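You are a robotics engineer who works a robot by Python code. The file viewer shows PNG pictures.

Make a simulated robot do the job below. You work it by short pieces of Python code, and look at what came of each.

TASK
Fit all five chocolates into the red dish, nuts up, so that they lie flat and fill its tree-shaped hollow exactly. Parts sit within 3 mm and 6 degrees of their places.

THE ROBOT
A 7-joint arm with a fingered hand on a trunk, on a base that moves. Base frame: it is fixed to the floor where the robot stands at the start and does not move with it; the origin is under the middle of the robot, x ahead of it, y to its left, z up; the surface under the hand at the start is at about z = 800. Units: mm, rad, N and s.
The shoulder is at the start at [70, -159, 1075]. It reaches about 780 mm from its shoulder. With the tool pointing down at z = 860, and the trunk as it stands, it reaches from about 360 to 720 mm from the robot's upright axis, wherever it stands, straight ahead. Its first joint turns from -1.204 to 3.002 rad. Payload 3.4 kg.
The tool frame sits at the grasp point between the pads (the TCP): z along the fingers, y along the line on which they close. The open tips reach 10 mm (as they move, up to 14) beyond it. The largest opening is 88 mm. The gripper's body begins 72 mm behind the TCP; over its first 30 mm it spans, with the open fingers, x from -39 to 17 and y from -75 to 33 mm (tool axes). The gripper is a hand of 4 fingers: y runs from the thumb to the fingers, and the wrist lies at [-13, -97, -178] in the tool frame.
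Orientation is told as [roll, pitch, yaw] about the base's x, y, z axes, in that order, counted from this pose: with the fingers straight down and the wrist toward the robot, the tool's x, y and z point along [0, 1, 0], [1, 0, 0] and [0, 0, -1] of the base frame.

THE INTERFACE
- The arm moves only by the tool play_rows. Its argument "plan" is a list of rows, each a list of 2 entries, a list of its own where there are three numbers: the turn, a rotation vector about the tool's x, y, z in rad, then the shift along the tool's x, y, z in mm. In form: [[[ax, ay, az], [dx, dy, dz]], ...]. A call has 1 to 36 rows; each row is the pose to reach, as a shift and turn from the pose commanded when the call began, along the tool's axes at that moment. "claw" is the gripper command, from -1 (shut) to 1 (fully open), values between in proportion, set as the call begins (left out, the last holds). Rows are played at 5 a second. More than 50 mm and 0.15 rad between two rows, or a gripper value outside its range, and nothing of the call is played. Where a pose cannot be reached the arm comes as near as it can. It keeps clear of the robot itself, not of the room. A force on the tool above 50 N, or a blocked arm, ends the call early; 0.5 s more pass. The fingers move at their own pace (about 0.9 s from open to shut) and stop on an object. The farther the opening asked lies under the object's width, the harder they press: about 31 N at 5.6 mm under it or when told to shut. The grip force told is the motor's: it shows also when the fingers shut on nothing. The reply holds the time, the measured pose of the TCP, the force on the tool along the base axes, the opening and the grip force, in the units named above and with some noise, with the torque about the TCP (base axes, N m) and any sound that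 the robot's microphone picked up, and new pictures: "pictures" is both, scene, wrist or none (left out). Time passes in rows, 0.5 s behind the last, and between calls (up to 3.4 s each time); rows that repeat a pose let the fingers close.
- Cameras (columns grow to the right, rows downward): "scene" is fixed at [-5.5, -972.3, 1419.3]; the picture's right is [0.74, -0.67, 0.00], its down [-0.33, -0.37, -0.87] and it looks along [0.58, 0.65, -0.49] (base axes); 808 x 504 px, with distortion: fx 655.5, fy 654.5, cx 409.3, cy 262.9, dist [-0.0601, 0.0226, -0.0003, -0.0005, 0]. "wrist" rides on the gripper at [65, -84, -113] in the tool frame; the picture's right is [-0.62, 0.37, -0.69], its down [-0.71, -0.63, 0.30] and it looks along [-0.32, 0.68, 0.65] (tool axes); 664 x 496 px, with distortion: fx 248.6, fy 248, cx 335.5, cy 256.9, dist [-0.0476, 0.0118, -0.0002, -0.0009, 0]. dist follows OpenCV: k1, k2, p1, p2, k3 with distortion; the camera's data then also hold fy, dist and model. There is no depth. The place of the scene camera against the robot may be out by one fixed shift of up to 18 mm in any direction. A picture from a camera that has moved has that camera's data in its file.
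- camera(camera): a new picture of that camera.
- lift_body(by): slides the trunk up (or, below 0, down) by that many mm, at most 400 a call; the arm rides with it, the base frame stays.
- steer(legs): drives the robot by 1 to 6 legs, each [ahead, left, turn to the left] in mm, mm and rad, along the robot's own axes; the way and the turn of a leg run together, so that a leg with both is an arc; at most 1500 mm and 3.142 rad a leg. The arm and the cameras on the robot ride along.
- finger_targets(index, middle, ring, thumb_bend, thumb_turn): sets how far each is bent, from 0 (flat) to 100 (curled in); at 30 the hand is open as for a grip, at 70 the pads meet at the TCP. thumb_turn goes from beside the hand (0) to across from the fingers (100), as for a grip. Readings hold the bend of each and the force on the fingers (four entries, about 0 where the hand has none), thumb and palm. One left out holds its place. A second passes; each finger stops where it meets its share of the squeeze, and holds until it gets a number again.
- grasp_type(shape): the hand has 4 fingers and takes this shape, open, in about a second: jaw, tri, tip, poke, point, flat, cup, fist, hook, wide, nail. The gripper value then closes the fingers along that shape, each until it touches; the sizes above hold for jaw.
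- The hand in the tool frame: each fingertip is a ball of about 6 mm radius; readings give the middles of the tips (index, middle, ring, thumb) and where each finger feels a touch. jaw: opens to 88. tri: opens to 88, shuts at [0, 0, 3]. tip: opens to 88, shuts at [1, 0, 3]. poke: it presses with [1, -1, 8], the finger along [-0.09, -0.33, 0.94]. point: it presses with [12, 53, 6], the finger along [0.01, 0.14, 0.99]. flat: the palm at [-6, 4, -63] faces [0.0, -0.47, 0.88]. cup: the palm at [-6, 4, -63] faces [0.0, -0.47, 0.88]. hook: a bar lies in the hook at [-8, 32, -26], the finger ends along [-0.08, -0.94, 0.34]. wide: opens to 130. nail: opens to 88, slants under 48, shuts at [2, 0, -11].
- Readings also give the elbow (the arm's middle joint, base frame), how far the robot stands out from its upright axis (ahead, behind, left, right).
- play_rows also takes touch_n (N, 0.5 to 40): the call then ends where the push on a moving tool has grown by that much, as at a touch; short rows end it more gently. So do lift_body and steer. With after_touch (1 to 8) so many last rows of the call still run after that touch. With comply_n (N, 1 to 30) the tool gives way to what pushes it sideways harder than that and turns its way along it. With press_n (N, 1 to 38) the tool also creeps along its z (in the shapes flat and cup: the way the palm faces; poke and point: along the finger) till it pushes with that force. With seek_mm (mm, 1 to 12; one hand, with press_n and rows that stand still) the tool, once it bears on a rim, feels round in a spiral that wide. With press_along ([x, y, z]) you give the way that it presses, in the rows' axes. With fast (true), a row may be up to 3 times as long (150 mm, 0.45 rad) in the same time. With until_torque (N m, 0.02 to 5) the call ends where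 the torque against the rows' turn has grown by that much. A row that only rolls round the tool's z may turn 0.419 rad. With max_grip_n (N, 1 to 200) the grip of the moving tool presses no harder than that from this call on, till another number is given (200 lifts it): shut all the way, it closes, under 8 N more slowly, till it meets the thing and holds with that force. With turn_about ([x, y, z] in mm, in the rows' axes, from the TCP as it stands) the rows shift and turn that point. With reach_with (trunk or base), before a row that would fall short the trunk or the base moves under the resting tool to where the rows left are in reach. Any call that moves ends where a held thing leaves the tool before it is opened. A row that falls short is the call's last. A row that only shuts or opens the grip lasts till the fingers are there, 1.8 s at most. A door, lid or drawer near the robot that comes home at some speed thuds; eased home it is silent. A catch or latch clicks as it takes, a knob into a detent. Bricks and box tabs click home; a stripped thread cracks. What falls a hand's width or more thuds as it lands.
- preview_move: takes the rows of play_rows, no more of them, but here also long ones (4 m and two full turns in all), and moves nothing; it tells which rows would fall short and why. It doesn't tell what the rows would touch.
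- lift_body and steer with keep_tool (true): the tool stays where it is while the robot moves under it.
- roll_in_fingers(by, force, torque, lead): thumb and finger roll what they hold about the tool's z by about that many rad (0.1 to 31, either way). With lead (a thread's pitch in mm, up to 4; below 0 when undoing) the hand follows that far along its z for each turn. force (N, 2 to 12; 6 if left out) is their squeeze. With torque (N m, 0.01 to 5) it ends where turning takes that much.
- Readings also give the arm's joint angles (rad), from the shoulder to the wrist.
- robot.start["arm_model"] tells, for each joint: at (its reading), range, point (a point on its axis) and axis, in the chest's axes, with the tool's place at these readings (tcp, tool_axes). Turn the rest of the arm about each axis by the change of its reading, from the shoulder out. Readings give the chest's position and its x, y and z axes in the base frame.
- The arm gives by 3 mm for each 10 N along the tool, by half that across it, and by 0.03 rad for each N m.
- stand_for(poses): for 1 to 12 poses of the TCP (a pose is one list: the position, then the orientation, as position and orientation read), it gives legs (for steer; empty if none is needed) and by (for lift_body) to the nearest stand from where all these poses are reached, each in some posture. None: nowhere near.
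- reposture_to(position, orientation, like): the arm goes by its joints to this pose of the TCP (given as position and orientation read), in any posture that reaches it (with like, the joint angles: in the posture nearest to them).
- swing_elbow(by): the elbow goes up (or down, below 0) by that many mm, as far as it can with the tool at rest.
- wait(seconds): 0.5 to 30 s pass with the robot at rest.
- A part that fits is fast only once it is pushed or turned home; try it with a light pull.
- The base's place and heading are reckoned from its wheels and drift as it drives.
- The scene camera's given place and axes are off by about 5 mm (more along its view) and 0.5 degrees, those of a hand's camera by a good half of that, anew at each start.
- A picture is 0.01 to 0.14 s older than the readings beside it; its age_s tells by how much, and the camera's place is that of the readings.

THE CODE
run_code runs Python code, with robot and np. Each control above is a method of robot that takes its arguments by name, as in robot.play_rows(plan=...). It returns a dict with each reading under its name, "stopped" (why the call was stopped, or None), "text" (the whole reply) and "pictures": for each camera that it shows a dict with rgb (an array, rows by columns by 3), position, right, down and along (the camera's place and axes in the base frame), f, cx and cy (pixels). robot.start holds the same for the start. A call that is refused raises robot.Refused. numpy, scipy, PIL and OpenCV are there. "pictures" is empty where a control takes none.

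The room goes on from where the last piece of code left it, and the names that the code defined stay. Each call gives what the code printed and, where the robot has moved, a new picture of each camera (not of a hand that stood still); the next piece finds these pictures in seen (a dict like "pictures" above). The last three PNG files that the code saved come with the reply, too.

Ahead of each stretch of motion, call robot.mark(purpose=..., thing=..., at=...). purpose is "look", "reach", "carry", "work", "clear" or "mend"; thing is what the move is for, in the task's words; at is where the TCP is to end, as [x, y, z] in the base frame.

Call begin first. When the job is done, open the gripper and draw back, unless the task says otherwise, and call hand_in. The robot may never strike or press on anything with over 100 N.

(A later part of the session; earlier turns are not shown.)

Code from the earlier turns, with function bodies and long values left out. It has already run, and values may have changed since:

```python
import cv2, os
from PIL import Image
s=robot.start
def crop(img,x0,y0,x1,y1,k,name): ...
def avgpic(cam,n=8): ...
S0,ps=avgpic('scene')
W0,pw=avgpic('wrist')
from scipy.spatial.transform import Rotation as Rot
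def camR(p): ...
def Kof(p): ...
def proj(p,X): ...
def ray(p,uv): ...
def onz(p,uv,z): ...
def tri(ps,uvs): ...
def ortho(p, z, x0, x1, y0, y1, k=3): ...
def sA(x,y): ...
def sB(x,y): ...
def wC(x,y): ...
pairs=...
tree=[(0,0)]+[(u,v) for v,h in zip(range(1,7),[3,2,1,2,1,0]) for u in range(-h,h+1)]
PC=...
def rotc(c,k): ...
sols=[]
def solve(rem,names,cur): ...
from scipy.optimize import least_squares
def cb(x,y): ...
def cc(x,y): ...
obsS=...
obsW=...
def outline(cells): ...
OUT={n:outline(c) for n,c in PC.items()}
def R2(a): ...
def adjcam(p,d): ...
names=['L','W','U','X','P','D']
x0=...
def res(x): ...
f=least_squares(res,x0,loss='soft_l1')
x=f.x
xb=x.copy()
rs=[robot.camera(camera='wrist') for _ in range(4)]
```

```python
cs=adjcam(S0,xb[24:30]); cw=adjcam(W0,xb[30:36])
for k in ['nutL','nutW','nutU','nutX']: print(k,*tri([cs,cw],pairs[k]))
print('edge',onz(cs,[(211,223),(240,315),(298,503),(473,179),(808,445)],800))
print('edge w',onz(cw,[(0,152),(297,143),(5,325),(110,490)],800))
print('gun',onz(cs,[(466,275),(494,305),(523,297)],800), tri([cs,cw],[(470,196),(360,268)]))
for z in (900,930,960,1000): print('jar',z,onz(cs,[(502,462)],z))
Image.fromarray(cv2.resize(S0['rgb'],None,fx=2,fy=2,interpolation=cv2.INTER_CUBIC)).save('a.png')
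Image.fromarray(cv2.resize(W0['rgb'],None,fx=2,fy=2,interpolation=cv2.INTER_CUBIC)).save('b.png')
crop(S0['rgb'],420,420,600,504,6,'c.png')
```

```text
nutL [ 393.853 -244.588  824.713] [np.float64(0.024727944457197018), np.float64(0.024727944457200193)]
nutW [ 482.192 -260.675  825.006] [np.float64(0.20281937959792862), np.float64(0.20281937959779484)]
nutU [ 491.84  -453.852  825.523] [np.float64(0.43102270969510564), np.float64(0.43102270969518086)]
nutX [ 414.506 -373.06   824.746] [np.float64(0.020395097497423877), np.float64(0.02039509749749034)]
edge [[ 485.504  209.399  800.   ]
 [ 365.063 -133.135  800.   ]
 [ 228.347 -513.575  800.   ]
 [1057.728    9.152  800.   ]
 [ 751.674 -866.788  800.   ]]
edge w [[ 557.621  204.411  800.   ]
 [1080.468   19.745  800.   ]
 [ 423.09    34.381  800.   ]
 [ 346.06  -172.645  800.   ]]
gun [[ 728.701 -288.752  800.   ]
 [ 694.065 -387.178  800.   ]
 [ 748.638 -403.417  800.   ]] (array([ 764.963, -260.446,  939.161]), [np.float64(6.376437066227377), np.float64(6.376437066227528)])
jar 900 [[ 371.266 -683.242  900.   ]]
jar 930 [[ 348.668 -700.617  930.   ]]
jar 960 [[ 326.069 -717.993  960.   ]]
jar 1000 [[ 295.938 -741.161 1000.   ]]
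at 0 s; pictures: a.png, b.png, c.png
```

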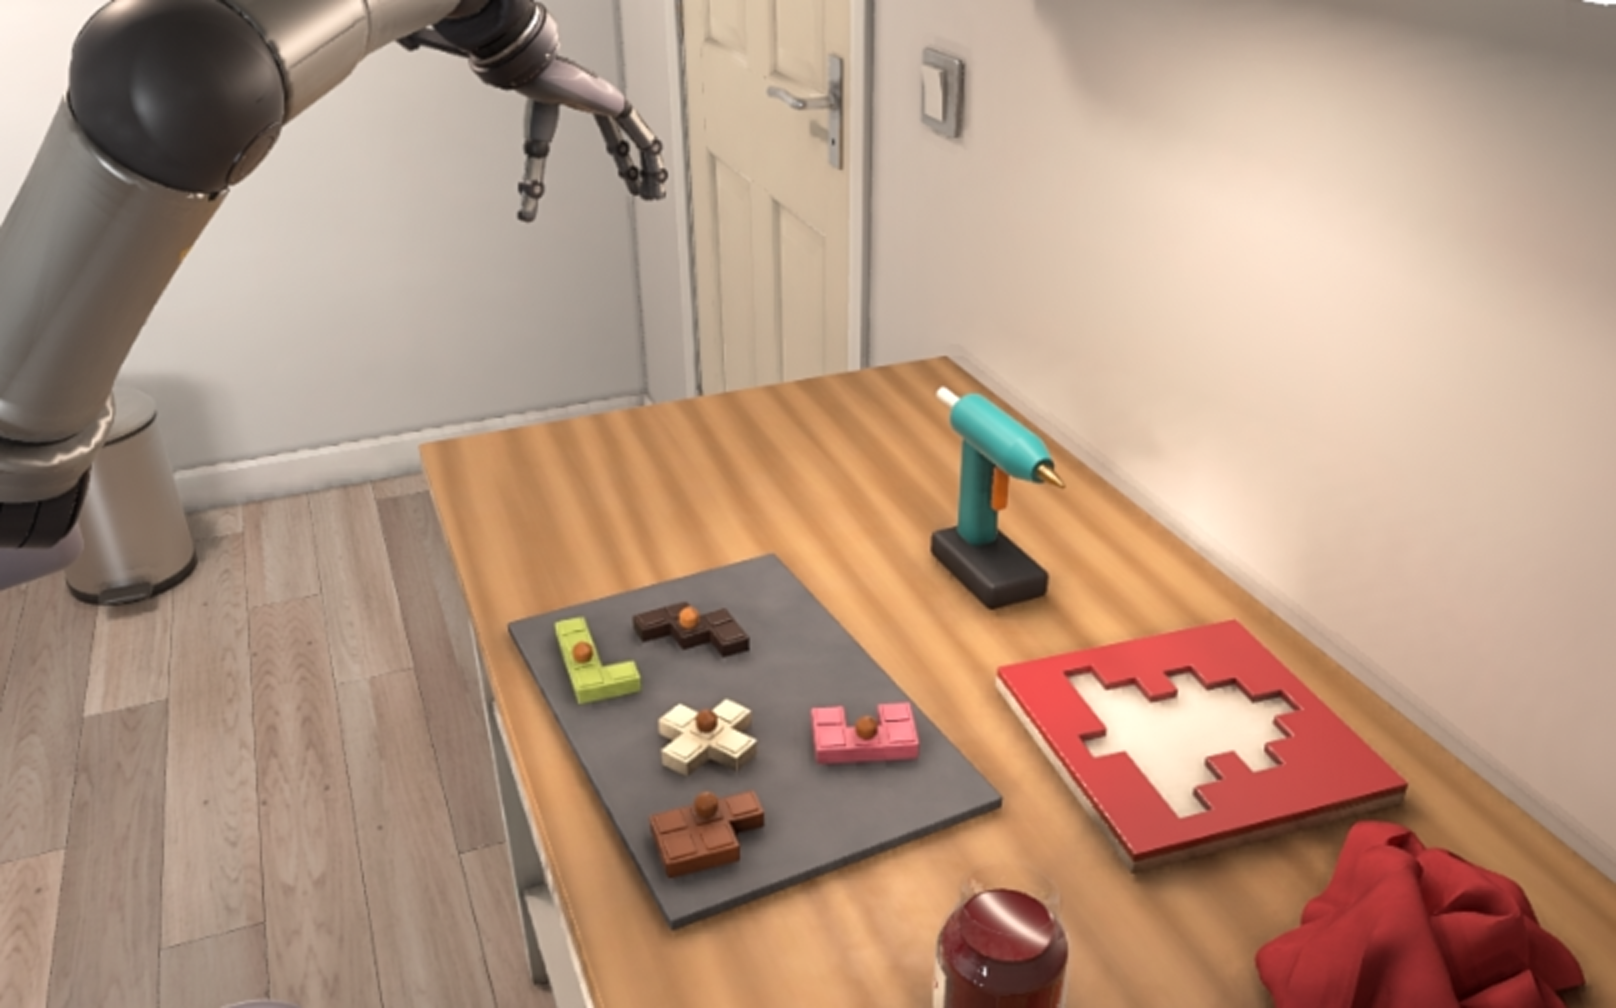

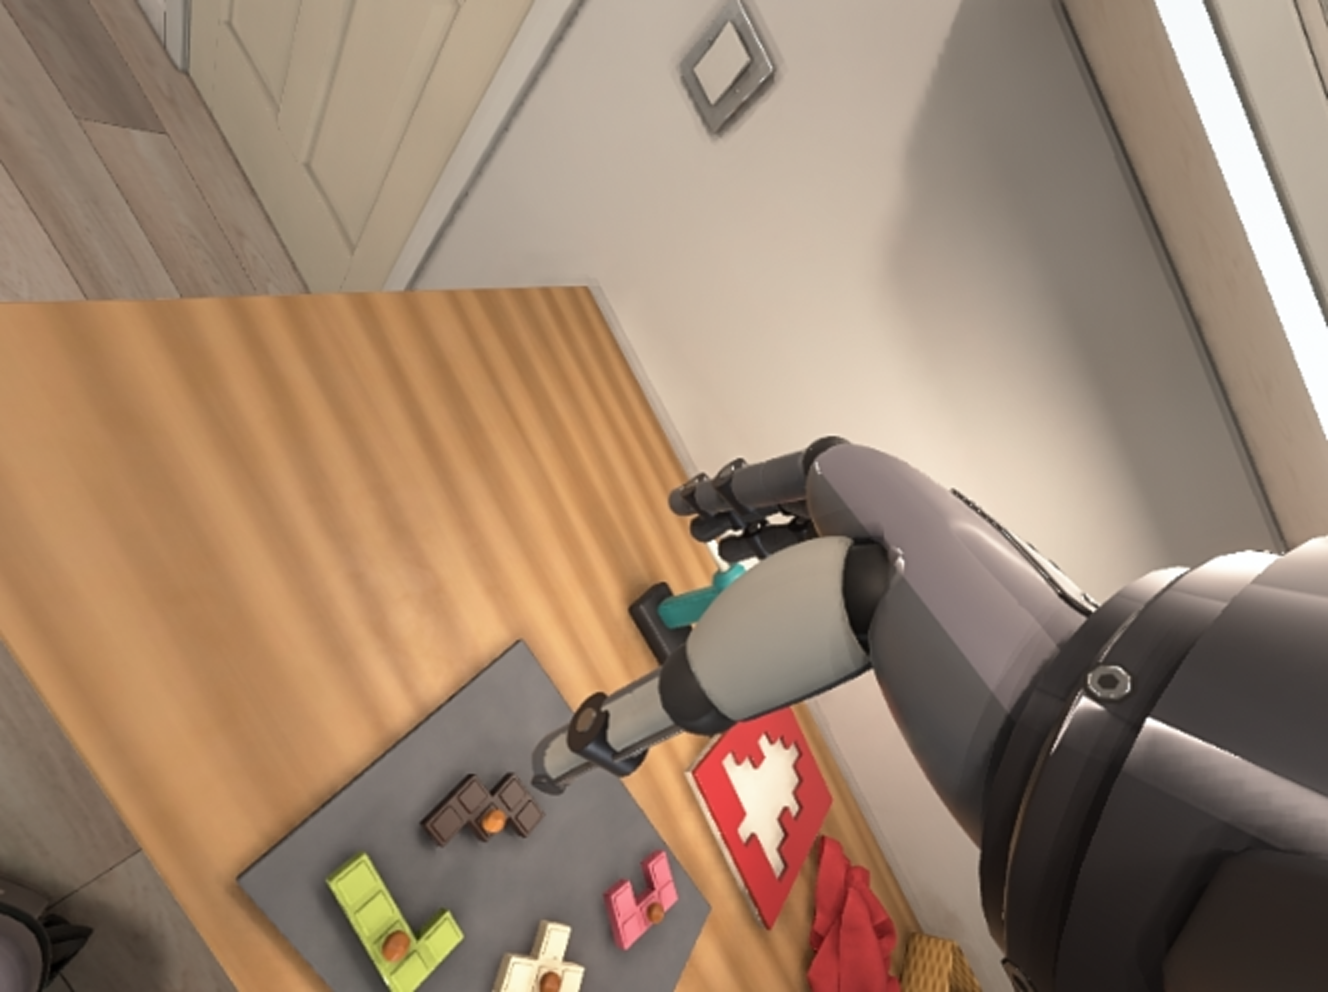

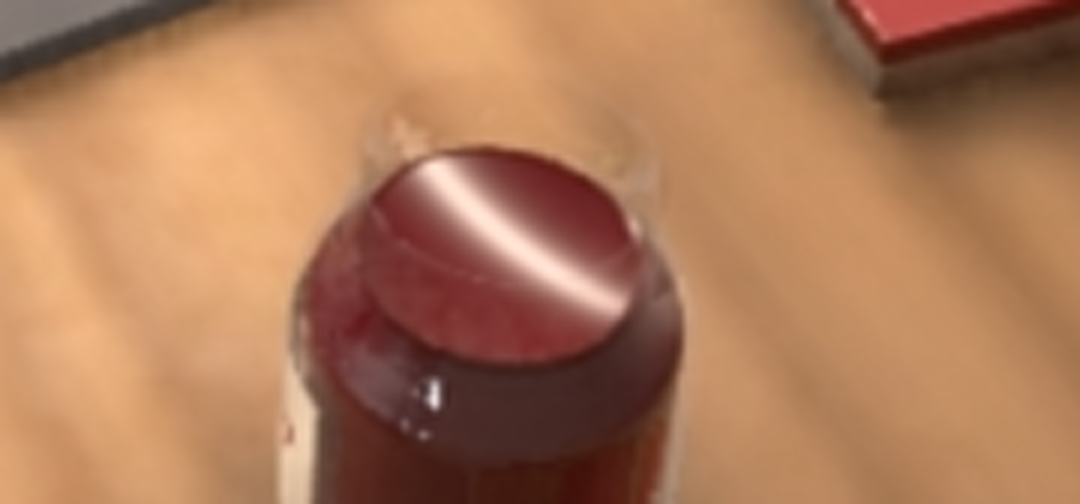

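```python
nT=np.array([np.cos(np.radians(-19.7)),np.sin(np.radians(-19.7)),0]); tT=np.array([-nT[1],nT[0],0])
for uv in [(527,0),(640,275),(578,0),(663,185)]:
    d=ray(cw,[uv])[0]; print(uv,[ (nn,(cw['position']+d*(nn-nT@cw['position'])/(nT@d)).round()) for nn in (1010,850,750)])
print('shelf light',tri([cs,cw],[(800,0),(600,50)]))
am=s['arm_model']; q0=np.array(am['at']); AX=np.array(am['axis']); AX/=np.linalg.norm(AX,axis=1)[:,None]; PT=np.array(am['point']); RG=np.array(am['range'])
T0=np.array(am['tool_axes']).T; tcp0=np.array(am['tcp'])
def rod(a,t):
    K=np.array([[0,-a[2],a[1]],[a[2],0,-a[0]],[-a[1],a[0],0]]); return np.eye(3)+np.sin(t)*K+(1-np.cos(t))*K@K
def fk(q):
    R=np.eye(3); t=np.zeros(3); P=[];A=[]
    for i in range(7):
        P.append(R@PT[i]+t); A.append(R@AX[i]); Ri=rod(AX[i],q[i]-q0[i]); t=t+R@(PT[i]-Ri@PT[i]); R=R@Ri
    return R@tcp0+t,R@T0,np.array(P),np.array(A)
R0=np.array([[0,1,0],[1,0,0],[0,0,-1.]]).T
def Rtool(rpy): return Rot.from_euler('xyz',rpy).as_matrix()@R0
def ik(p,R,q,it=60,w=0.15):
    q=q.copy(); mid=RG.mean(1); half=(RG[:,1]-RG[:,0])/2
    for k in range(it):
        pp,RR,P,A=fk(q); e=np.r_[(p-pp)/200,Rot.from_matrix(R@RR.T).as_rotvec()]
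        J=np.r_[np.cross(A,pp-P).T/200,A.T]; Ji=J.T@np.linalg.inv(J@J.T+1e-3*np.eye(6))
        dq=Ji@e
        if k<it-12: dq+=(np.eye(7)-np.linalg.pinv(J)@J)@(-w*((q-mid)/half)**5)
        m=np.abs(dq).max(); q=np.clip(q+dq*min(1,.3/max(m,1e-9)),RG[:,0],RG[:,1])
    pp,RR,P,A=fk(q); return q,np.linalg.norm(p-pp),np.linalg.norm(Rot.from_matrix(R@RR.T).as_rotvec()),P
print(np.linalg.norm(PT[3]-PT[1]),np.linalg.norm(PT[5]-PT[3]))
# yaw sweep with the robot's own preview at a few places
def rowsfrom(pc,Rc,poses):
    return [[Rot.from_matrix(Rc.T@R).as_rotvec().tolist(),(Rc.T@(np.array(p)-pc)).tolist()] for p,R in poses]
pc=np.array(s['position']); Rc=Rtool(s['orientation'])
for sg in (1,-1):
    r=robot.preview_move(plan=rowsfrom(pc,Rc,[([430,-160,825],Rtool([0,0,sg*a])) for a in np.radians(np.arange(0,200,20))]))
    print(r['text']); 
print(r.keys())
```

```text
(527, 0) [(1010, array([1046.,  -74., 1331.])), (850, array([ 878.,  -69., 1308.])), (750, array([ 773.,  -65., 1293.]))]
(640, 275) [(1010, array([ 880., -539., 1330.])), (850, array([ 757., -408., 1306.])), (750, array([ 680., -325., 1292.]))]
(578, 0) [(1010, array([1030., -119., 1377.])), (850, array([ 866., -102., 1341.])), (750, array([ 764.,  -90., 1318.]))]
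(663, 185) [(1010, array([ 927., -406., 1387.])), (850, array([ 792., -311., 1348.])), (750, array([ 707., -251., 1324.]))]
shelf light (array([1465.145, -384.421, 1351.187]), [np.float64(156.75518630832514), np.float64(156.75518630832525)])
281.1731317178083 293.72151776810637
every row is in reach
fingertips at the last pose, as now bent (base frame): [[381.0, -164.0, 825.0], [380.0, -150.0, 824.0], [380.0, -136.0, 827.0], [480.0, -159.0, 826.0]]
every row is in reach
fingertips at the last pose, as now bent (base frame): [[381.0, -164.0, 825.0], [380.0, -150.0, 824.0], [380.0, -136.0, 827.0], [480.0, -159.0, 826.0]]
dict_keys(['stopped', 'text', 'every row is in reach', 'fingertips at the last pose, as now bent (base frame)', 'pictures'])
at 0 s; pictures: scene, wrist
```

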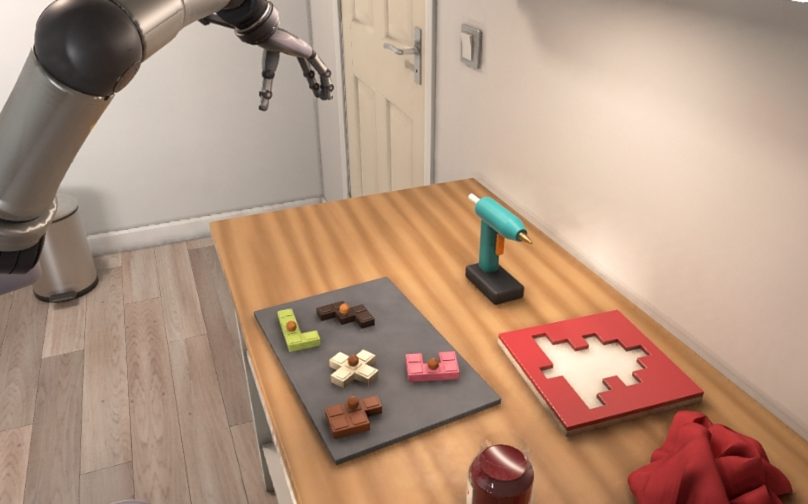

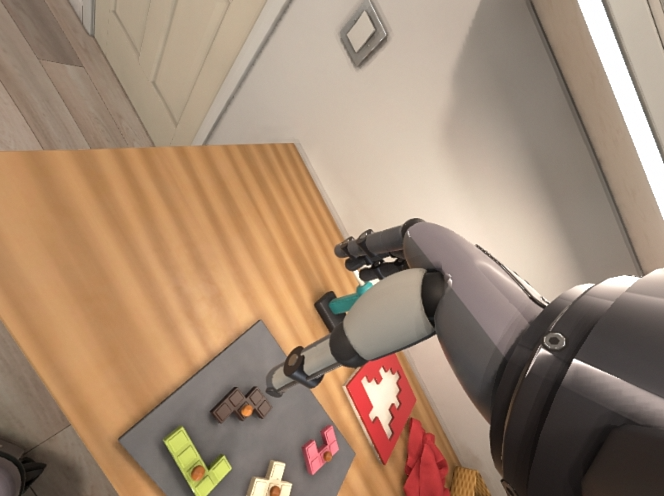

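```python
gc=np.array([738.6,-346,0]); gn=np.array([98.4,-34.6,0]); gn/=np.linalg.norm(gn)
for uv in [(532,243),(470,196),(486,197),(520,222)]:
    d=ray(cs,[uv])[0]; print('gun',(cs['position']+d*(gn@(gc-cs['position']))/(gn@d)).round())
SOL=sols[0]
pose={n:xb[3*i:3*i+3].copy() for i,n in enumerate(names)}
def wrap(a): return (a+np.pi)%(2*np.pi)-np.pi
def target(n,D,c=24.):
    t,k=SOL[n]; return np.r_[D[:2]+R2(D[2])@(np.array(t)*c),wrap(D[2]+k*np.pi/2)]
for n in 'LWUXP': t=target(n,pose['D']); print(n,t[:2],np.degrees(wrap(t[2]-pose[n][2])))
def Rz(a): return Rot.from_euler('z',a).as_matrix()
def sweep(base,zc,xy,yaws,z=828):
    b=np.r_[base[:2],zc]; Rb=Rz(base[2]); out={}
    for ys in ([y for y in yaws if y>=0],[y for y in yaws if y<=0][::-1]):
        q=np.array([1.6,.7,.8,1.4,1.5,.8,-1.5])
        for y in ys:
            q,e,ea,P=ik(Rb.T@(np.r_[xy,z]-b),Rb.T@Rtool([0,0,np.radians(y)]),q,it=40)
            m=np.minimum(q-RG[:,0],RG[:,1]-q); out[y]=(e<1 and ea<.01,m.min(),m.argmin(),q,P@Rb.T+b)
    return out
for nb,tb,psi,zc in [(100,-120,0,1074),(100,-160,25,1074),(100,-160,25,1030)]:
    base=np.r_[(nb*nT+tb*tT)[:2],np.radians(psi)]; print('base',base,zc)
    for n in 'LWUXP':
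        o=sweep(base,zc,target(n,pose['D'])[:2],list(range(-100,81,20)))
        print(' place',n,' '.join(f"{y}:{o[y][1]:.2f}/{o[y][2]+1}" for y in sorted(o) if o[y][0]))
        o=sweep(base,zc,pose[n][:2],list(range(-210,181,30)))
        print(' pick ',n,' '.join(f"{y}:{o[y][1]:.2f}/{o[y][2]+1}" for y in sorted(o) if o[y][0]))
```

```text
gun [ 704. -444.  935.]
gun [ 773. -249.  927.]
gun [ 754. -303.  949.]
gun [ 717. -408.  953.]
L [ 629.482 -595.164] 177.828596848743
W [ 692.665 -570.347] -99.13569613781426
U [ 673.482 -614.347] -166.84544373899834
X [ 727.073 -611.531] -36.17070978336036
P [ 658.257 -529.164] 88.04852906297786
base [  53.696 -146.686    0.   ] 1074
 place L -100:0.60/6 -80:0.75/6 -60:0.91/6 -40:0.96/7 -20:0.43/7
 pick  L -210:0.56/4 -180:0.53/6 -150:0.49/6 -120:0.48/4 -90:0.31/4 -60:0.11/4 60:0.05/4 90:0.24/4 120:0.43/4 150:0.56/4 180:0.60/6
 place W -80:0.39/4 -60:0.78/4 -40:0.86/7 -20:0.33/7
 pick  W -210:0.49/6 -180:0.37/6 -150:0.37/6 -120:0.46/6 -90:0.56/6 -60:0.40/4 -30:0.22/4 0:0.16/4 30:0.23/4 60:0.40/4 90:0.62/4 120:0.82/1 150:0.67/6 180:0.42/6
 place U -80:0.46/4 -60:0.78/4 -40:0.74/7 -20:0.16/7
 pick  U -210:0.30/6 -180:0.31/6 -150:0.41/6 -120:0.48/6 -90:0.46/6 -60:0.37/4 -30:0.30/4 0:0.37/4
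 place X 
 pick  X -210:0.51/6 -180:0.46/6 -150:0.50/6 -120:0.42/4 -90:0.22/4 -60:0.04/4 30:0.02/7
 place P -100:0.57/6 -80:0.74/6 -60:0.92/6 -40:1.11/1 -20:0.69/7 0:0.00/7
 pick  P -210:0.38/6 -180:0.38/6 -150:0.34/6 -120:0.17/6 -90:0.03/4
base [  40.212 -184.345    0.436] 1074
 place L -100:0.45/6 -80:0.58/6 -60:0.78/6 -40:0.79/2 -20:0.46/7
 pick  L -210:0.36/4 -180:0.41/4 -150:0.39/4 -120:0.29/4 -90:0.14/4
 place W -100:0.60/6 -80:0.72/6 -60:0.87/6 -40:0.96/7 -20:0.46/7
 pick  W -210:0.58/6 -180:0.45/6 -150:0.44/6 -120:0.50/6 -90:0.42/4 -60:0.21/4 -30:0.05/4 30:0.05/4
 place U -100:0.63/6 -80:0.74/6 -60:0.90/6 -40:0.83/7 -20:0.28/7
 pick  U -210:0.20/6 -180:0.07/6 -150:0.01/6 -120:0.02/6 -90:0.16/6 -60:0.20/4 -30:0.15/4 0:0.23/4
 place X -80:0.16/4 -60:0.69/4 -40:0.68/7 -20:0.10/7
 pick  X -210:0.37/6 -180:0.19/6 -150:0.06/6 -90:0.01/6 60:0.17/4 90:0.34/4 120:0.47/4 150:0.44/6 180:0.21/6
 place P -100:0.45/6 -80:0.54/6 -60:0.70/6 -40:0.91/6 -20:0.68/7 0:0.08/7
 pick  P -210:0.45/4 -180:0.32/6 -150:0.23/4 -120:0.05/4 60:0.09/2 90:0.23/2 120:0.38/2 150:0.45/4 180:0.29/6
base [  40.212 -184.345    0.436] 1030
 place L -100:0.32/6 -80:0.46/6 -60:0.66/6 -40:0.76/2 -20:0.40/7
 pick  L -210:0.33/4 -180:0.39/4 -150:0.36/4 -120:0.26/4 -90:0.11/4
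 place W -100:0.50/6 -80:0.59/6 -60:0.74/6 -40:0.88/7 -20:0.41/7
 pick  W -210:0.49/6 -180:0.37/6 -150:0.36/6 -120:0.42/6 -90:0.39/4 -60:0.18/4 -30:0.02/4 30:0.02/4
 place U -100:0.51/6 -80:0.61/6 -60:0.77/6 -40:0.75/7 -20:0.25/7
 pick  U -210:0.07/6 -90:0.05/6 -60:0.17/4 -30:0.12/4 0:0.20/4
 place X -80:0.33/4 -60:0.73/4 -40:0.65/7 -20:0.11/7
 pick  X -210:0.27/6 -180:0.07/6
 place P -100:0.34/6 -80:0.42/6 -60:0.58/6 -40:0.79/6 -20:0.60/7 0:0.06/7
 pick  P -210:0.35/6 -180:0.24/6 -150:0.17/6 -120:0.02/4 90:0.13/2 120:0.32/2 150:0.33/6 180:0.18/6
at 0 s; pictures: none, as the robot has not moved
```

```python
import time
def segd(p,a,b):
    t=np.clip(((p-a)@(b-a))/((b-a)@(b-a)),0,1); return np.linalg.norm(p-(a+np.outer(t,b-a)),axis=1)
OBS={'gun':[([704,-444,935],[713,-418,935],7),([717,-405,935],[765,-272,933],21),([748,-320,820],[750,-315,930],20),([735,-360,815],[745,-325,815],42)],
     'jar':[([375,-685,800],[375,-685,900],50),([340,-707,800],[340,-707,930],45)],'cloth':[([660,-800,830],[600,-850,830],70)]}
HB=[([0,0,0],20),([0,25,-25],28),([0,-25,-25],18),([-8,25,-60],35),([0,-35,-60],25),([-8,-20,-90],42),([-10,-50,-120],42),([-13,-75,-150],45),([-13,-97,-178],50),([65,-84,-113],28),([35,-80,-130],25)]
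HP=np.array([h[0] for h in HB],float); HR=np.array([h[1] for h in HB],float)
def clear(p,R,P=None):
    X=p+HP@R.T; r=HR
    if P is not None:
        X=np.r_[X,np.linspace(P[3],P[5],6),np.linspace(P[1],P[3],5)]; r=np.r_[r,[50]*6,[60]*5]
    o={k:min((segd(X,np.array(a,float),np.array(b,float))-r-rr).min() for a,b,rr in v) for k,v in OBS.items()}
    o['wall']=(1000-X@nT-r).min(); return o
for n in 'LWUXP':
    print(n,[(y,round(min(clear(np.r_[target(n,pose['D'])[:2],825],Rtool([0,0,np.radians(y)])).values()))) for y in range(-110,1,10)])
TURN={'L':178,'W':-99,'U':193,'X':54,'P':88}
def marg(base,zc,xy,y,q,z=828):
    b=np.r_[base[:2],zc]; Rb=Rz(base[2])
    q,e,ea,P=ik(Rb.T@(np.r_[xy,z]-b),Rb.T@Rtool([0,0,np.radians(y)]),q,it=36)
    m=np.minimum(q-RG[:,0],RG[:,1]-q); return (m.min() if e<1 and ea<.01 else -1),m.argmin()+1,q,P@Rb.T+b
def qg(y): return np.array([1.8,.7,.8,1.4,1.8,1.,np.clip(-2.3-np.radians(y+25)*1.0,-2.6,2.)])
t0=time.time(); RES=[]
for nb in (90,115):
  for psi in (-20,0,20):
    for ts in (-250,-330,-400):
      for zc in (1074,):
        sh=R2(np.radians(psi))@[70,-159]; tb=ts-sh@tT[:2]; base=np.r_[(nb*nT+tb*tT)[:2],np.radians(psi)]; row=[]
        for n in 'LWUXP':
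            best=(-9,)
            for y in (-75,-60,-45,-30,-15):
                m1,j1,_,_=marg(base,zc,target(n,pose['D'])[:2],y,qg(y))
                if m1<0: continue
                m2,j2,_,_=marg(base,zc,pose[n][:2],y-TURN[n],qg(y-TURN[n]))
                if min(m1,m2)>best[0]: best=(round(min(m1,m2),2),y,int(j1) if m1<m2 else -int(j2))
            row.append(best)
        print(nb,psi,ts,zc,base[:2].round(),[tuple(float(v) for v in b) for b in row])
print(time.time()-t0)
```

```text
L [(-110, 46), (-100, 45), (-90, 33), (-80, 27), (-70, 30), (-60, 41), (-50, 56), (-40, 73), (-30, 89), (-20, 92), (-10, 95), (0, 99)]
W [(-110, 13), (-100, 13), (-90, 17), (-80, 15), (-70, -2), (-60, -13), (-50, -9), (-40, 6), (-30, 24), (-20, 42), (-10, 61), (0, 78)]
U [(-110, 45), (-100, 46), (-90, 52), (-80, 44), (-70, 34), (-60, 32), (-50, 38), (-40, 50), (-30, 66), (-20, 77), (-10, 81), (0, 85)]
X [(-110, 16), (-100, 31), (-90, 41), (-80, 44), (-70, 51), (-60, 38), (-50, 29), (-40, 29), (-30, 36), (-20, 49), (-10, 48), (0, 48)]
P [(-110, 0), (-100, -8), (-90, -16), (-80, -32), (-70, -17), (-60, -1), (-50, 17), (-40, 35), (-30, 52), (-20, 62), (-10, 65), (0, 66)]
90 -20 -250 1074 [  54. -116.] [(0.64, -60.0, 4.0), (-9.0,), (-9.0,), (-9.0,), (0.54, -45.0, -6.0)]
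90 -20 -330 1074 [  27. -191.] [(0.65, -45.0, -6.0), (-9.0,), (-9.0,), (-9.0,), (0.54, -30.0, -4.0)]
90 -20 -400 1074 [   4. -257.] [(0.48, -45.0, -2.0), (-9.0,), (-9.0,), (-9.0,), (0.48, -15.0, 7.0)]
90 0 -250 1074 [  43. -147.] [(0.61, -30.0, -5.0), (0.32, -60.0, -4.0), (0.54, -60.0, -5.0), (-9.0,), (0.44, -60.0, -4.0)]
90 0 -330 1074 [  16. -222.] [(0.64, -45.0, -5.0), (0.44, -60.0, -4.0), (0.56, -60.0, -5.0), (-9.0,), (0.47, -60.0, -6.0)]
90 0 -400 1074 [  -8. -288.] [(0.7, -60.0, -5.0), (0.3, -45.0, -7.0), (0.56, -60.0, 4.0), (-9.0,), (0.5, -30.0, -4.0)]
90 20 -250 1074 [  27. -193.] [(0.47, -30.0, -4.0), (0.18, -60.0, -4.0), (0.64, -75.0, -6.0), (0.29, -60.0, -4.0), (0.02, -75.0, -6.0)]
90 20 -330 1074 [  -0. -268.] [(0.6, -30.0, -5.0), (0.38, -45.0, -4.0), (0.67, -75.0, -5.0), (0.4, -60.0, 4.0), (0.36, -60.0, -6.0)]
90 20 -400 1074 [ -24. -334.] [(0.67, -60.0, -4.0), (0.55, -45.0, -4.0), (0.63, -75.0, -5.0), (0.51, -45.0, 4.0), (0.45, -45.0, -4.0)]
115 -20 -250 1074 [  78. -124.] [(0.63, -45.0, -5.0), (-1.0, -45.0, -7.0), (0.31, -45.0, 4.0), (-9.0,), (0.5, -60.0, -6.0)]
115 -20 -330 1074 [  51. -199.] [(0.7, -60.0, -5.0), (-1.0, -45.0, -7.0), (0.4, -45.0, -6.0), (-9.0,), (0.52, -45.0, -6.0)]
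115 -20 -400 1074 [  27. -265.] [(0.55, -60.0, 2.0), (-1.0, -30.0, -7.0), (0.29, -30.0, -6.0), (-9.0,), (0.5, -30.0, -6.0)]
115 0 -250 1074 [  67. -155.] [(0.51, -30.0, -4.0), (0.22, -60.0, -4.0), (0.57, -75.0, -5.0), (0.23, -45.0, -4.0), (0.38, -75.0, -6.0)]
115 0 -330 1074 [  40. -231.] [(0.62, -30.0, -5.0), (0.42, -45.0, -4.0), (0.6, -75.0, -5.0), (0.41, -45.0, -4.0), (0.47, -75.0, -6.0)]
115 0 -400 1074 [  16. -297.] [(0.71, -60.0, -4.0), (0.57, -45.0, -7.0), (0.63, -75.0, 4.0), (0.46, -30.0, 4.0), (0.49, -45.0, -4.0)]
115 20 -250 1074 [  50. -201.] [(0.39, -15.0, 7.0), (0.09, -60.0, -4.0), (0.64, -75.0, -6.0), (0.29, -75.0, -4.0), (0.04, -75.0, -6.0)]
115 20 -330 1074 [  23. -276.] [(0.6, -15.0, -5.0), (0.29, -45.0, -4.0), (0.72, -75.0, -4.0), (0.47, -75.0, -4.0), (0.3, -75.0, -6.0)]
115 20 -400 1074 [  -0. -342.] [(0.66, -45.0, -5.0), (0.46, -45.0, -4.0), (0.69, -75.0, -5.0), (0.52, -45.0, -4.0), (0.46, -75.0, -4.0)]
26.47977638244629
at 0 s; pictures: none, as the robot has not moved
```

```python
def yawpath(pts,step=40):
    # pts: list of (xyz,yawdeg) -> coarse poses
    out=[]
    for (p0,y0),(p1,y1) in zip(pts[:-1],pts[1:]):
        k=max(1,int(np.ceil(abs(y1-y0)/step)))
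        for i in range(1,k+1): out.append((np.array(p0)+(np.array(p1)-np.array(p0))*i/k,y0+(y1-y0)*i/k))
    return out
def prev_virtual(base,n,yp,turn,dz=0):
    Rb=Rz(base[2]); b=np.r_[base[:2],dz]
    pk=np.r_[pose[n][:2],825]; pl=np.r_[target(n,pose['D'])[:2],825]; up=np.array([0,0,50])
    st=(Rb@pc+b,np.degrees(base[2]))
    pts=[st,(pl+up,-25),(pk+up,yp-turn),(pk,yp-turn),(pk+up,yp-turn),(pl+up,yp),(pl,yp)]
    P=[(Rb.T@(p-b),Rb.T@Rtool([0,0,np.radians(y)])) for p,y in yawpath(pts)]
    r=robot.preview_move(plan=rowsfrom(pc,Rc,P)); return len(P),r['text'].split('fingertips at')[0].strip()[:260]
for nb,psi,ts in [(115,0,-400),(100,20,-400),(105,15,-460)]:
    sh=R2(np.radians(psi))@[70,-159]; tb=ts-sh@tT[:2]; base=np.r_[(nb*nT+tb*tT)[:2],np.radians(psi)]; print('BASE',base)
    for n,yp,tu in [('L',-45,178),('U',-45,193),('W',-22,-99),('X',-30,-36),('X',-30,54),('P',-30,88)]:
        print(' ',n,yp,tu,prev_virtual(base,n,yp,tu))
```

```text
BASE [  15.938 -296.637    0.   ]
  L -45 178 (14, 'every row is in reach')
  U -45 193 (15, 'every row is in reach')
  W -22 -99 (10, 'would fall short: row 4, 5, 6, 7 (row 4: joint 7 at its end (1 is at the shoulder); short by 83.0 mm and 0.436 rad; another posture of the arm reaches the last pose; with reach_with the robot looks for a place from which the rows are in reach)')
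  X -30 -36 (6, 'every row is in reach')
  X -30 54 (8, 'every row is in reach')
  P -30 88 (10, 'every row is in reach')
BASE [ -14.525 -337.22     0.349]
  L -45 178 (15, 'every row is in reach')
  U -45 193 (16, 'would fall short: row 12 (row 12: joint 6, 7 at its end (1 is at the shoulder); short by 8.0 mm and 0.087 rad; another posture of the arm reaches the last pose; with reach_with the robot looks for a place from which the rows are in reach)')
  W -22 -99 (11, 'would fall short: row 5, 6, 7, 8 (row 5: joint 7 at its end (1 is at the shoulder); short by 81.0 mm and 0.384 rad; another posture of the arm reaches the last pose; with reach_with the robot looks for a place from which the rows are in reach)')
  X -30 -36 (7, 'would fall short: row 3, 5 (row 3: joint 4 at its end (1 is at the shoulder); short by 13.0 mm and 0.017 rad; another posture of the arm reaches the last pose; with reach_with the robot looks for a place from which the rows are in reach)')
  X -30 54 (9, 'every row is in reach')
  P -30 88 (11, 'every row is in reach')
BASE [ -25.577 -382.919    0.262]
  L -45 178 (14, 'every row is in reach')
  U -45 193 (15, 'would fall short: row 5, 6, 7, 8, 9, 10, 11 (row 5: joint 7 at its end (1 is at the shoulder); short by 19.0 mm and 2.793 rad; another posture of the arm reaches the last pose; with reach_with the robot looks for a place from which the rows are in reach)')
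  W -22 -99 (10, 'would fall short: row 4, 5, 6, 7 (row 4: joint 7 at its end (1 is at the shoulder); short by 62.0 mm and 0.314 rad; another posture of the arm reaches the last pose; with reach_with the robot looks for a place from which the rows are in reach)')
  X -30 -36 (6, 'every row is in reach')
  X -30 54 (8, 'every row is in reach')
  P -30 88 (10, 'every row is in reach')
at 0 s; pictures: scene, wrist
```

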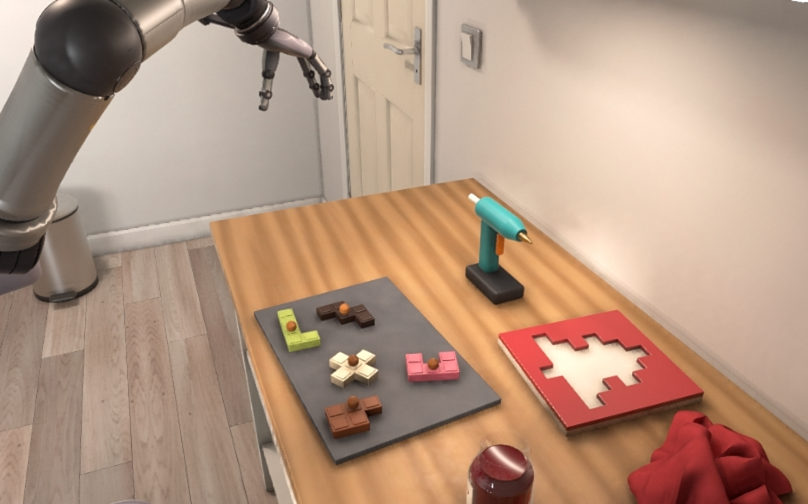

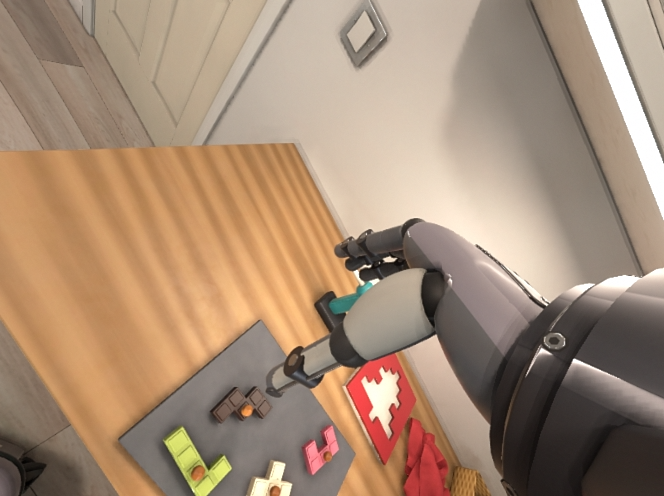

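```python
def prev_seq(base,seq,via=(),dz=0,step=45):
    Rb=Rz(base[2]); b=np.r_[base[:2],dz]; up=np.array([0,0,45])
    pts=[(Rb@pc+b,np.degrees(base[2]))]+[(Rb@np.array(p,float)+b,y+np.degrees(base[2])) for p,y in via]; lab={}
    for n,yp,turn in seq:
        pk=np.r_[pose[n][:2],825]; pl=np.r_[target(n,pose['D'])[:2],825]
        pts+=[(pk+up,yp-turn),(pk,yp-turn)]; lab[n+'pick']=len(yawpath(pts,step)); pts+=[(pl+up,yp),(pl,yp)]; lab[n+'place']=len(yawpath(pts,step))
    P=[(Rb.T@(p-b),Rb.T@Rtool([0,0,np.radians(y)])) for p,y in yawpath(pts,step)]
    try: r=robot.preview_move(plan=rowsfrom(pc,Rc,P)); return lab,r['text'].split('fingertips at')[0].strip()[:170]
    except robot.Refused as e: return lab,str(e)
for nb,psi,ts in [(115,0,-400),(115,0,-330),(105,10,-370)]:
    sh=R2(np.radians(psi))@[70,-159]; tb=ts-sh@tT[:2]; base=np.r_[(nb*nT+tb*tT)[:2],np.radians(psi)]; print('BASE',base)
    for via in [(),(([430,-160,880],0),),(([430,-100,880],20),)]:
        print(' via',via)
        print('  ',prev_seq(base,[('W',-20,-99),('L',-20,-182)],via))
        print('  ',prev_seq(base,[('W',-20,-99),('U',-20,-167)],via))
        print('  ',prev_seq(base,[('W',-20,-99),('P',-5,88),('X',-25,-36)],via))
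```

```text
BASE [  15.938 -296.637    0.   ]
 via ()
   ({'Wpick': 3, 'Wplace': 7, 'Lpick': 13, 'Lplace': 19}, 'would fall short: row 2, 3, 4, 9, 10, 11, 12, 13, 14, 15, 16, 17 (row 2: joint 7 at its end (1 is at the shoulder); short by 85.0 mm and 0.384 rad; another posture of the')
   ({'Wpick': 3, 'Wplace': 7, 'Upick': 12, 'Uplace': 17}, 'would fall short: row 2, 3, 4, 8, 9, 10, 11, 12, 13, 14, 15, 16 (row 2: joint 7 at its end (1 is at the shoulder); short by 85.0 mm and 0.384 rad; another posture of the ')
   ({'Wpick': 3, 'Wplace': 7, 'Ppick': 10, 'Pplace': 13, 'Xpick': 15, 'Xplace': 17}, 'would fall short: row 2, 3, 4 (row 2: joint 7 at its end (1 is at the shoulder); short by 85.0 mm and 0.384 rad; another posture of the arm reaches the last pose; with re')
 via (([430, -160, 880], 0),)
   ({'Wpick': 4, 'Wplace': 8, 'Lpick': 14, 'Lplace': 20}, 'every row is in reach')
   ({'Wpick': 4, 'Wplace': 8, 'Upick': 13, 'Uplace': 18}, 'every row is in reach')
   ({'Wpick': 4, 'Wplace': 8, 'Ppick': 11, 'Pplace': 14, 'Xpick': 16, 'Xplace': 18}, "would fall short: row 9 (row 9: the arm would meet the robot's body; short by 107.0 mm and 0.384 rad; another posture of the arm reaches the last pose; with reach_with th")
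 via (([430, -100, 880], 20),)
   ({'Wpick': 4, 'Wplace': 8, 'Lpick': 14, 'Lplace': 20}, 'every row is in reach')
   ({'Wpick': 4, 'Wplace': 8, 'Upick': 13, 'Uplace': 18}, 'every row is in reach')
   ({'Wpick': 4, 'Wplace': 8, 'Ppick': 11, 'Pplace': 14, 'Xpick': 16, 'Xplace': 18}, "would fall short: row 9, 16 (row 9: the arm would meet the robot's body; short by 112.0 mm and 0.401 rad; another posture of the arm reaches the last pose; with reach_wit")
BASE [  39.534 -230.734    0.   ]
 via ()
   ({'Wpick': 3, 'Wplace': 7, 'Lpick': 13, 'Lplace': 19}, 'would fall short: row 2, 3, 4, 5, 9, 10, 11, 12, 13, 14, 15, 16, 17 (row 2: joint 7 at its end (1 is at the shoulder); short by 91.0 mm and 0.454 rad; another posture of ')
   ({'Wpick': 3, 'Wplace': 7, 'Upick': 12, 'Uplace': 17}, 'would fall short: row 2, 3, 4, 5, 8, 9, 10, 11, 12, 13, 14, 15, 16 (row 2: joint 7 at its end (1 is at the shoulder); short by 91.0 mm and 0.454 rad; another posture of t')
   ({'Wpick': 3, 'Wplace': 7, 'Ppick': 10, 'Pplace': 13, 'Xpick': 15, 'Xplace': 17}, 'would fall short: row 2, 3, 4, 5, 14, 15 (row 2: joint 7 at its end (1 is at the shoulder); short by 91.0 mm and 0.454 rad; another posture of the arm reaches the last po')
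 via (([430, -160, 880], 0),)
   ({'Wpick': 4, 'Wplace': 8, 'Lpick': 14, 'Lplace': 20}, 'every row is in reach')
   ({'Wpick': 4, 'Wplace': 8, 'Upick': 13, 'Uplace': 18}, 'every row is in reach')
   ({'Wpick': 4, 'Wplace': 8, 'Ppick': 11, 'Pplace': 14, 'Xpick': 16, 'Xplace': 18}, "would fall short: row 9, 10, 15, 16 (row 9: the arm would meet the robot's body; short by 48.0 mm and 0.157 rad; another posture of the arm reaches the last pose; with re")
 via (([430, -100, 880], 20),)
   ({'Wpick': 4, 'Wplace': 8, 'Lpick': 14, 'Lplace': 20}, 'every row is in reach')
   ({'Wpick': 4, 'Wplace': 8, 'Upick': 13, 'Uplace': 18}, 'every row is in reach')
   ({'Wpick': 4, 'Wplace': 8, 'Ppick': 11, 'Pplace': 14, 'Xpick': 16, 'Xplace': 18}, "would fall short: row 9, 10, 15, 16 (row 9: the arm would meet the robot's body; short by 52.0 mm and 0.175 rad; another posture of the arm reaches the last pose; with re")
BASE [   8.995 -286.363    0.175]
 via ()
   ({'Wpick': 3, 'Wplace': 7, 'Lpick': 13, 'Lplace': 19}, 'would fall short: row 2, 3, 4, 9, 10, 11, 12, 13, 14, 15, 16, 17 (row 2: joint 7 at its end (1 is at the shoulder); short by 77.0 mm and 0.349 rad; another posture of the')
   ({'Wpick': 3, 'Wplace': 7, 'Upick': 12, 'Uplace': 17}, 'would fall short: row 2, 3, 4, 8, 9, 10, 11, 12, 13, 14, 15, 16 (row 2: joint 7 at its end (1 is at the shoulder); short by 77.0 mm and 0.349 rad; another posture of the ')
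   ({'Wpick': 3, 'Wplace': 7, 'Ppick': 10, 'Pplace': 13, 'Xpick': 15, 'Xplace': 17}, 'would fall short: row 2, 3, 4, 14, 15 (row 2: joint 7 at its end (1 is at the shoulder); short by 77.0 mm and 0.349 rad; another posture of the arm reaches the last pose;')
 via (([430, -160, 880], 0),)
   ({'Wpick': 4, 'Wplace': 8, 'Lpick': 14, 'Lplace': 20}, 'every row is in reach')
   ({'Wpick': 4, 'Wplace': 8, 'Upick': 13, 'Uplace': 18}, 'every row is in reach')
   ({'Wpick': 4, 'Wplace': 8, 'Ppick': 11, 'Pplace': 14, 'Xpick': 16, 'Xplace': 18}, "would fall short: row 9, 15 (row 9: the arm would meet the robot's body; short by 55.0 mm and 0.192 rad; another posture of the arm reaches the last pose; with reach_with")
 via (([430, -100, 880], 20),)
   ({'Wpick': 4, 'Wplace': 8, 'Lpick': 14, 'Lplace': 20}, 'every row is in reach')
   ({'Wpick': 4, 'Wplace': 8, 'Upick': 13, 'Uplace': 18}, 'every row is in reach')
   ({'Wpick': 4, 'Wplace': 8, 'Ppick': 11, 'Pplace': 14, 'Xpick': 16, 'Xplace': 18}, "would fall short: row 9, 15, 16 (row 9: the arm would meet the robot's body; short by 55.0 mm and 0.192 rad; another posture of the arm reaches the last pose; with reach_")
at 0 s; pictures: scene, wrist
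```

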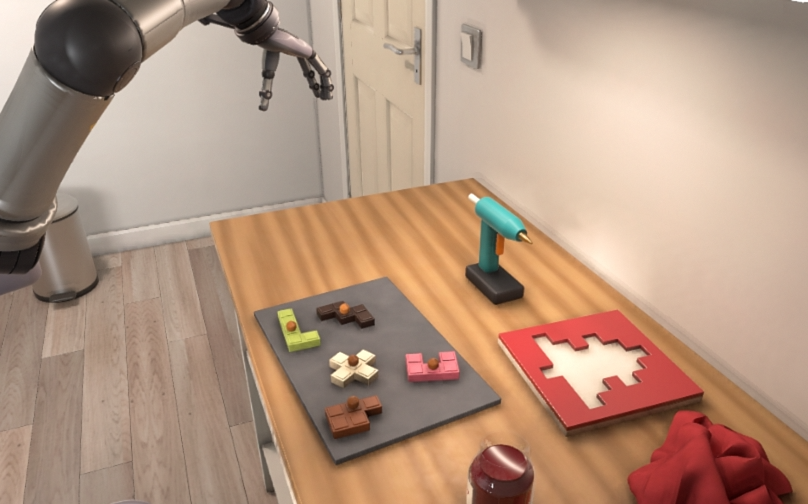

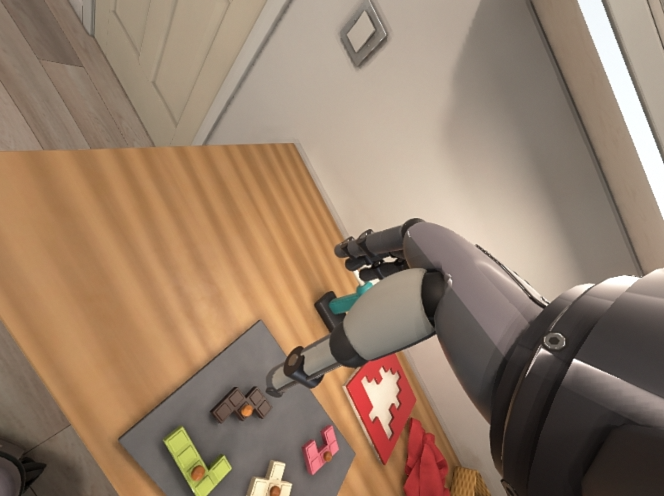

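```python
def prev_items(base,items,dz=0,step=45):
    Rb=Rz(base[2]); b=np.r_[base[:2],dz]; up=np.array([0,0,45])
    pts=[(Rb@pc+b,np.degrees(base[2]))]; lab={}
    for it in items:
        if it[0]=='via': pts.append((np.array(it[1],float),it[2])); continue
        n,yp,turn=it
        pk=np.r_[pose[n][:2],825]; pl=np.r_[target(n,pose['D'])[:2],825]
        pts+=[(pk+up,yp-turn),(pk,yp-turn)]; lab[n+'pick']=len(yawpath(pts,step)); pts+=[(pl+up,yp),(pl,yp)]; lab[n+'place']=len(yawpath(pts,step))
    P=[(Rb.T@(p-b),Rb.T@Rtool([0,0,np.radians(y)])) for p,y in yawpath(pts,step)]
    try: r=robot.preview_move(plan=rowsfrom(pc,Rc,P)); return lab,r['text'].split('fingertips at')[0].strip()[:170]
    except robot.Refused as e: return lab,str(e)
for base in [np.array([16,-297,0.]),np.array([10,-315,0.])]:
    print(base)
    for via in [([446,-457,880],0),([470,-420,880],10),([450,-380,880],20),([500,-400,880],10)]:
        print(via,prev_items(base,[('P',-30,88),('via',*via),('W',-20,-99)]))
    print(prev_items(base,[('P',-30,88),('via',[446,-457,880],0),('W',-20,-99),('X',-25,-36)]))
    print(prev_items(base,[('via',[446,-457,880],0),('W',-20,-99),('U',-30,-167),('X',-25,-36)]))
    print(prev_items(base,[('via',[446,-457,880],0),('W',-20,-99),('L',-35,-182),('X',-20,-36)]))
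```

```text
[  16. -297.    0.]
([446, -457, 880], 0) ({'Ppick': 4, 'Pplace': 7, 'Wpick': 11, 'Wplace': 15}, 'every row is in reach')
([470, -420, 880], 10) ({'Ppick': 4, 'Pplace': 7, 'Wpick': 11, 'Wplace': 15}, 'every row is in reach')
([450, -380, 880], 20) ({'Ppick': 4, 'Pplace': 7, 'Wpick': 12, 'Wplace': 16}, 'every row is in reach')
([500, -400, 880], 10) ({'Ppick': 4, 'Pplace': 7, 'Wpick': 11, 'Wplace': 15}, 'every row is in reach')
({'Ppick': 4, 'Pplace': 7, 'Wpick': 11, 'Wplace': 15, 'Xpick': 17, 'Xplace': 19}, 'every row is in reach')
({'Wpick': 4, 'Wplace': 8, 'Upick': 13, 'Uplace': 18, 'Xpick': 20, 'Xplace': 22}, 'every row is in reach')
({'Wpick': 4, 'Wplace': 8, 'Lpick': 13, 'Lplace': 19, 'Xpick': 22, 'Xplace': 24}, 'every row is in reach')
[  10. -315.    0.]
([446, -457, 880], 0) ({'Ppick': 4, 'Pplace': 7, 'Wpick': 11, 'Wplace': 15}, 'every row is in reach')
([470, -420, 880], 10) ({'Ppick': 4, 'Pplace': 7, 'Wpick': 11, 'Wplace': 15}, 'every row is in reach')
([450, -380, 880], 20) ({'Ppick': 4, 'Pplace': 7, 'Wpick': 12, 'Wplace': 16}, 'every row is in reach')
([500, -400, 880], 10) ({'Ppick': 4, 'Pplace': 7, 'Wpick': 11, 'Wplace': 15}, 'every row is in reach')
({'Ppick': 4, 'Pplace': 7, 'Wpick': 11, 'Wplace': 15, 'Xpick': 17, 'Xplace': 19}, 'every row is in reach')
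({'Wpick': 4, 'Wplace': 8, 'Upick': 13, 'Uplace': 18, 'Xpick': 20, 'Xplace': 22}, 'every row is in reach')
({'Wpick': 4, 'Wplace': 8, 'Lpick': 13, 'Lplace': 19, 'Xpick': 22, 'Xplace': 24}, 'every row is in reach')
at 0 s; pictures: scene, wrist
```

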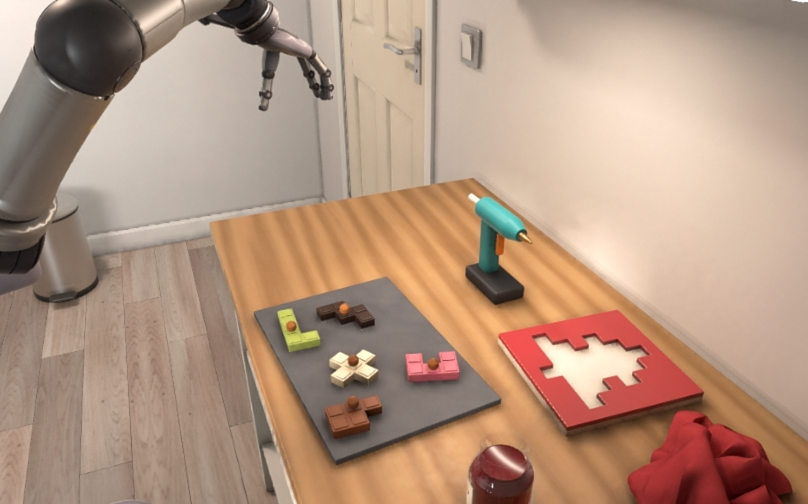

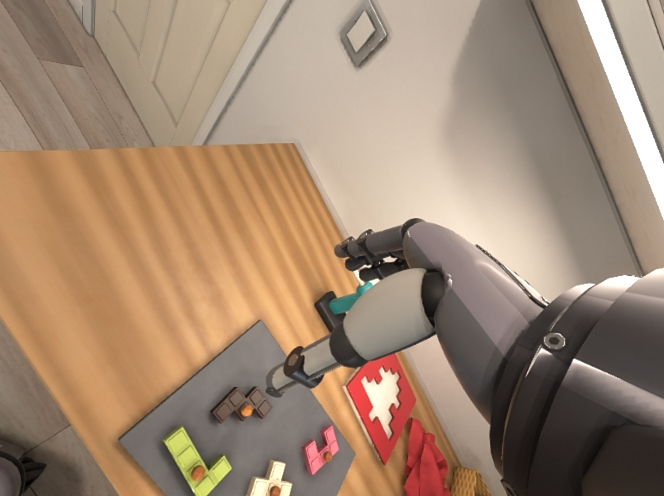

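```python
LOG=[]
def show(r,keys=('stopped','time','position','orientation','force','torque','gripper_width','grasp_force','bend','finger forces','fingertips','joint angles','elbow','robot x, y, heading','chest position')):
    LOG.append({k:v for k,v in r.items() if k!='pictures'})
    for k in keys:
        if k in r: print(k,':',r[k])
robot.mark(purpose='reach',thing='milk-brown P-shaped chocolate',at=[523,-425,1127])
r=robot.steer(legs=[[13,-307,0]]); print(r['text'])
r=robot.grasp_type(shape='tri'); show(r)
```

```text
time: 2.7
position: [523.9, -426.1, 1129.6]
orientation: [0.003, 0.003, 0.004]
force: [-0.5, 0.9, 0.1]
torque: [0.01, -0.01, -0.02]
gripper_width: 87.7
grasp_force: 0.0
shape: jaw
bend: [30.0, 30.0, 30.0, 30.0, 97.0]
finger forces: [0.0, 0.0, 0.0, 0.1, 0.1, 0.0]
fingertips: [[4.9, 48.6, 1.9], [-9.0, 50.3, 1.8], [-22.4, 49.6, -0.4], [-0.6, -50.3, 1.2]]
joint angles: [2.735, 0.644, 0.806, 1.726, 1.951, 1.112, -2.311]
elbow: [196.8, -619.4, 1282.7]
trunk travel left (down, up): [-697.0, 143.0]
robot x, y, heading: [10.6, -307.6, 0.006]
stands out: [574.0, 225.0, 242.0, 388.0]
chest position: [14.1, -309.9, 1073.8]
chest axes: [[1.0, 0.0025, -0.0004], [-0.0025, 1.0, 0.0009], [0.0004, -0.0009, 1.0]]
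stopped : None
time : 3.6
position : [524.6, -426.4, 1127.7]
orientation : [0.003, 0.003, 0.004]
force : [0.4, 0.3, 0.7]
torque : [-0.03, 0.01, 0.0]
gripper_width : 86.5
grasp_force : 0.2
bend : [31.0, 30.0, 92.0, 30.0, 97.0]
finger forces : [0.0, 0.0, 0.0, 0.0, 0.0, 0.0]
fingertips : [[7.6, 49.0, 1.5], [-6.9, 49.7, 3.3], [-21.6, -6.3, -41.1], [-0.6, -50.3, 1.2]]
joint angles : [2.735, 0.646, 0.805, 1.726, 1.951, 1.112, -2.311]
elbow : [197.0, -618.9, 1285.5]
robot x, y, heading : [10.6, -307.7, 0.006]
chest position : [14.1, -310.3, 1073.8]
at 4 s; pictures: scene, wrist
```

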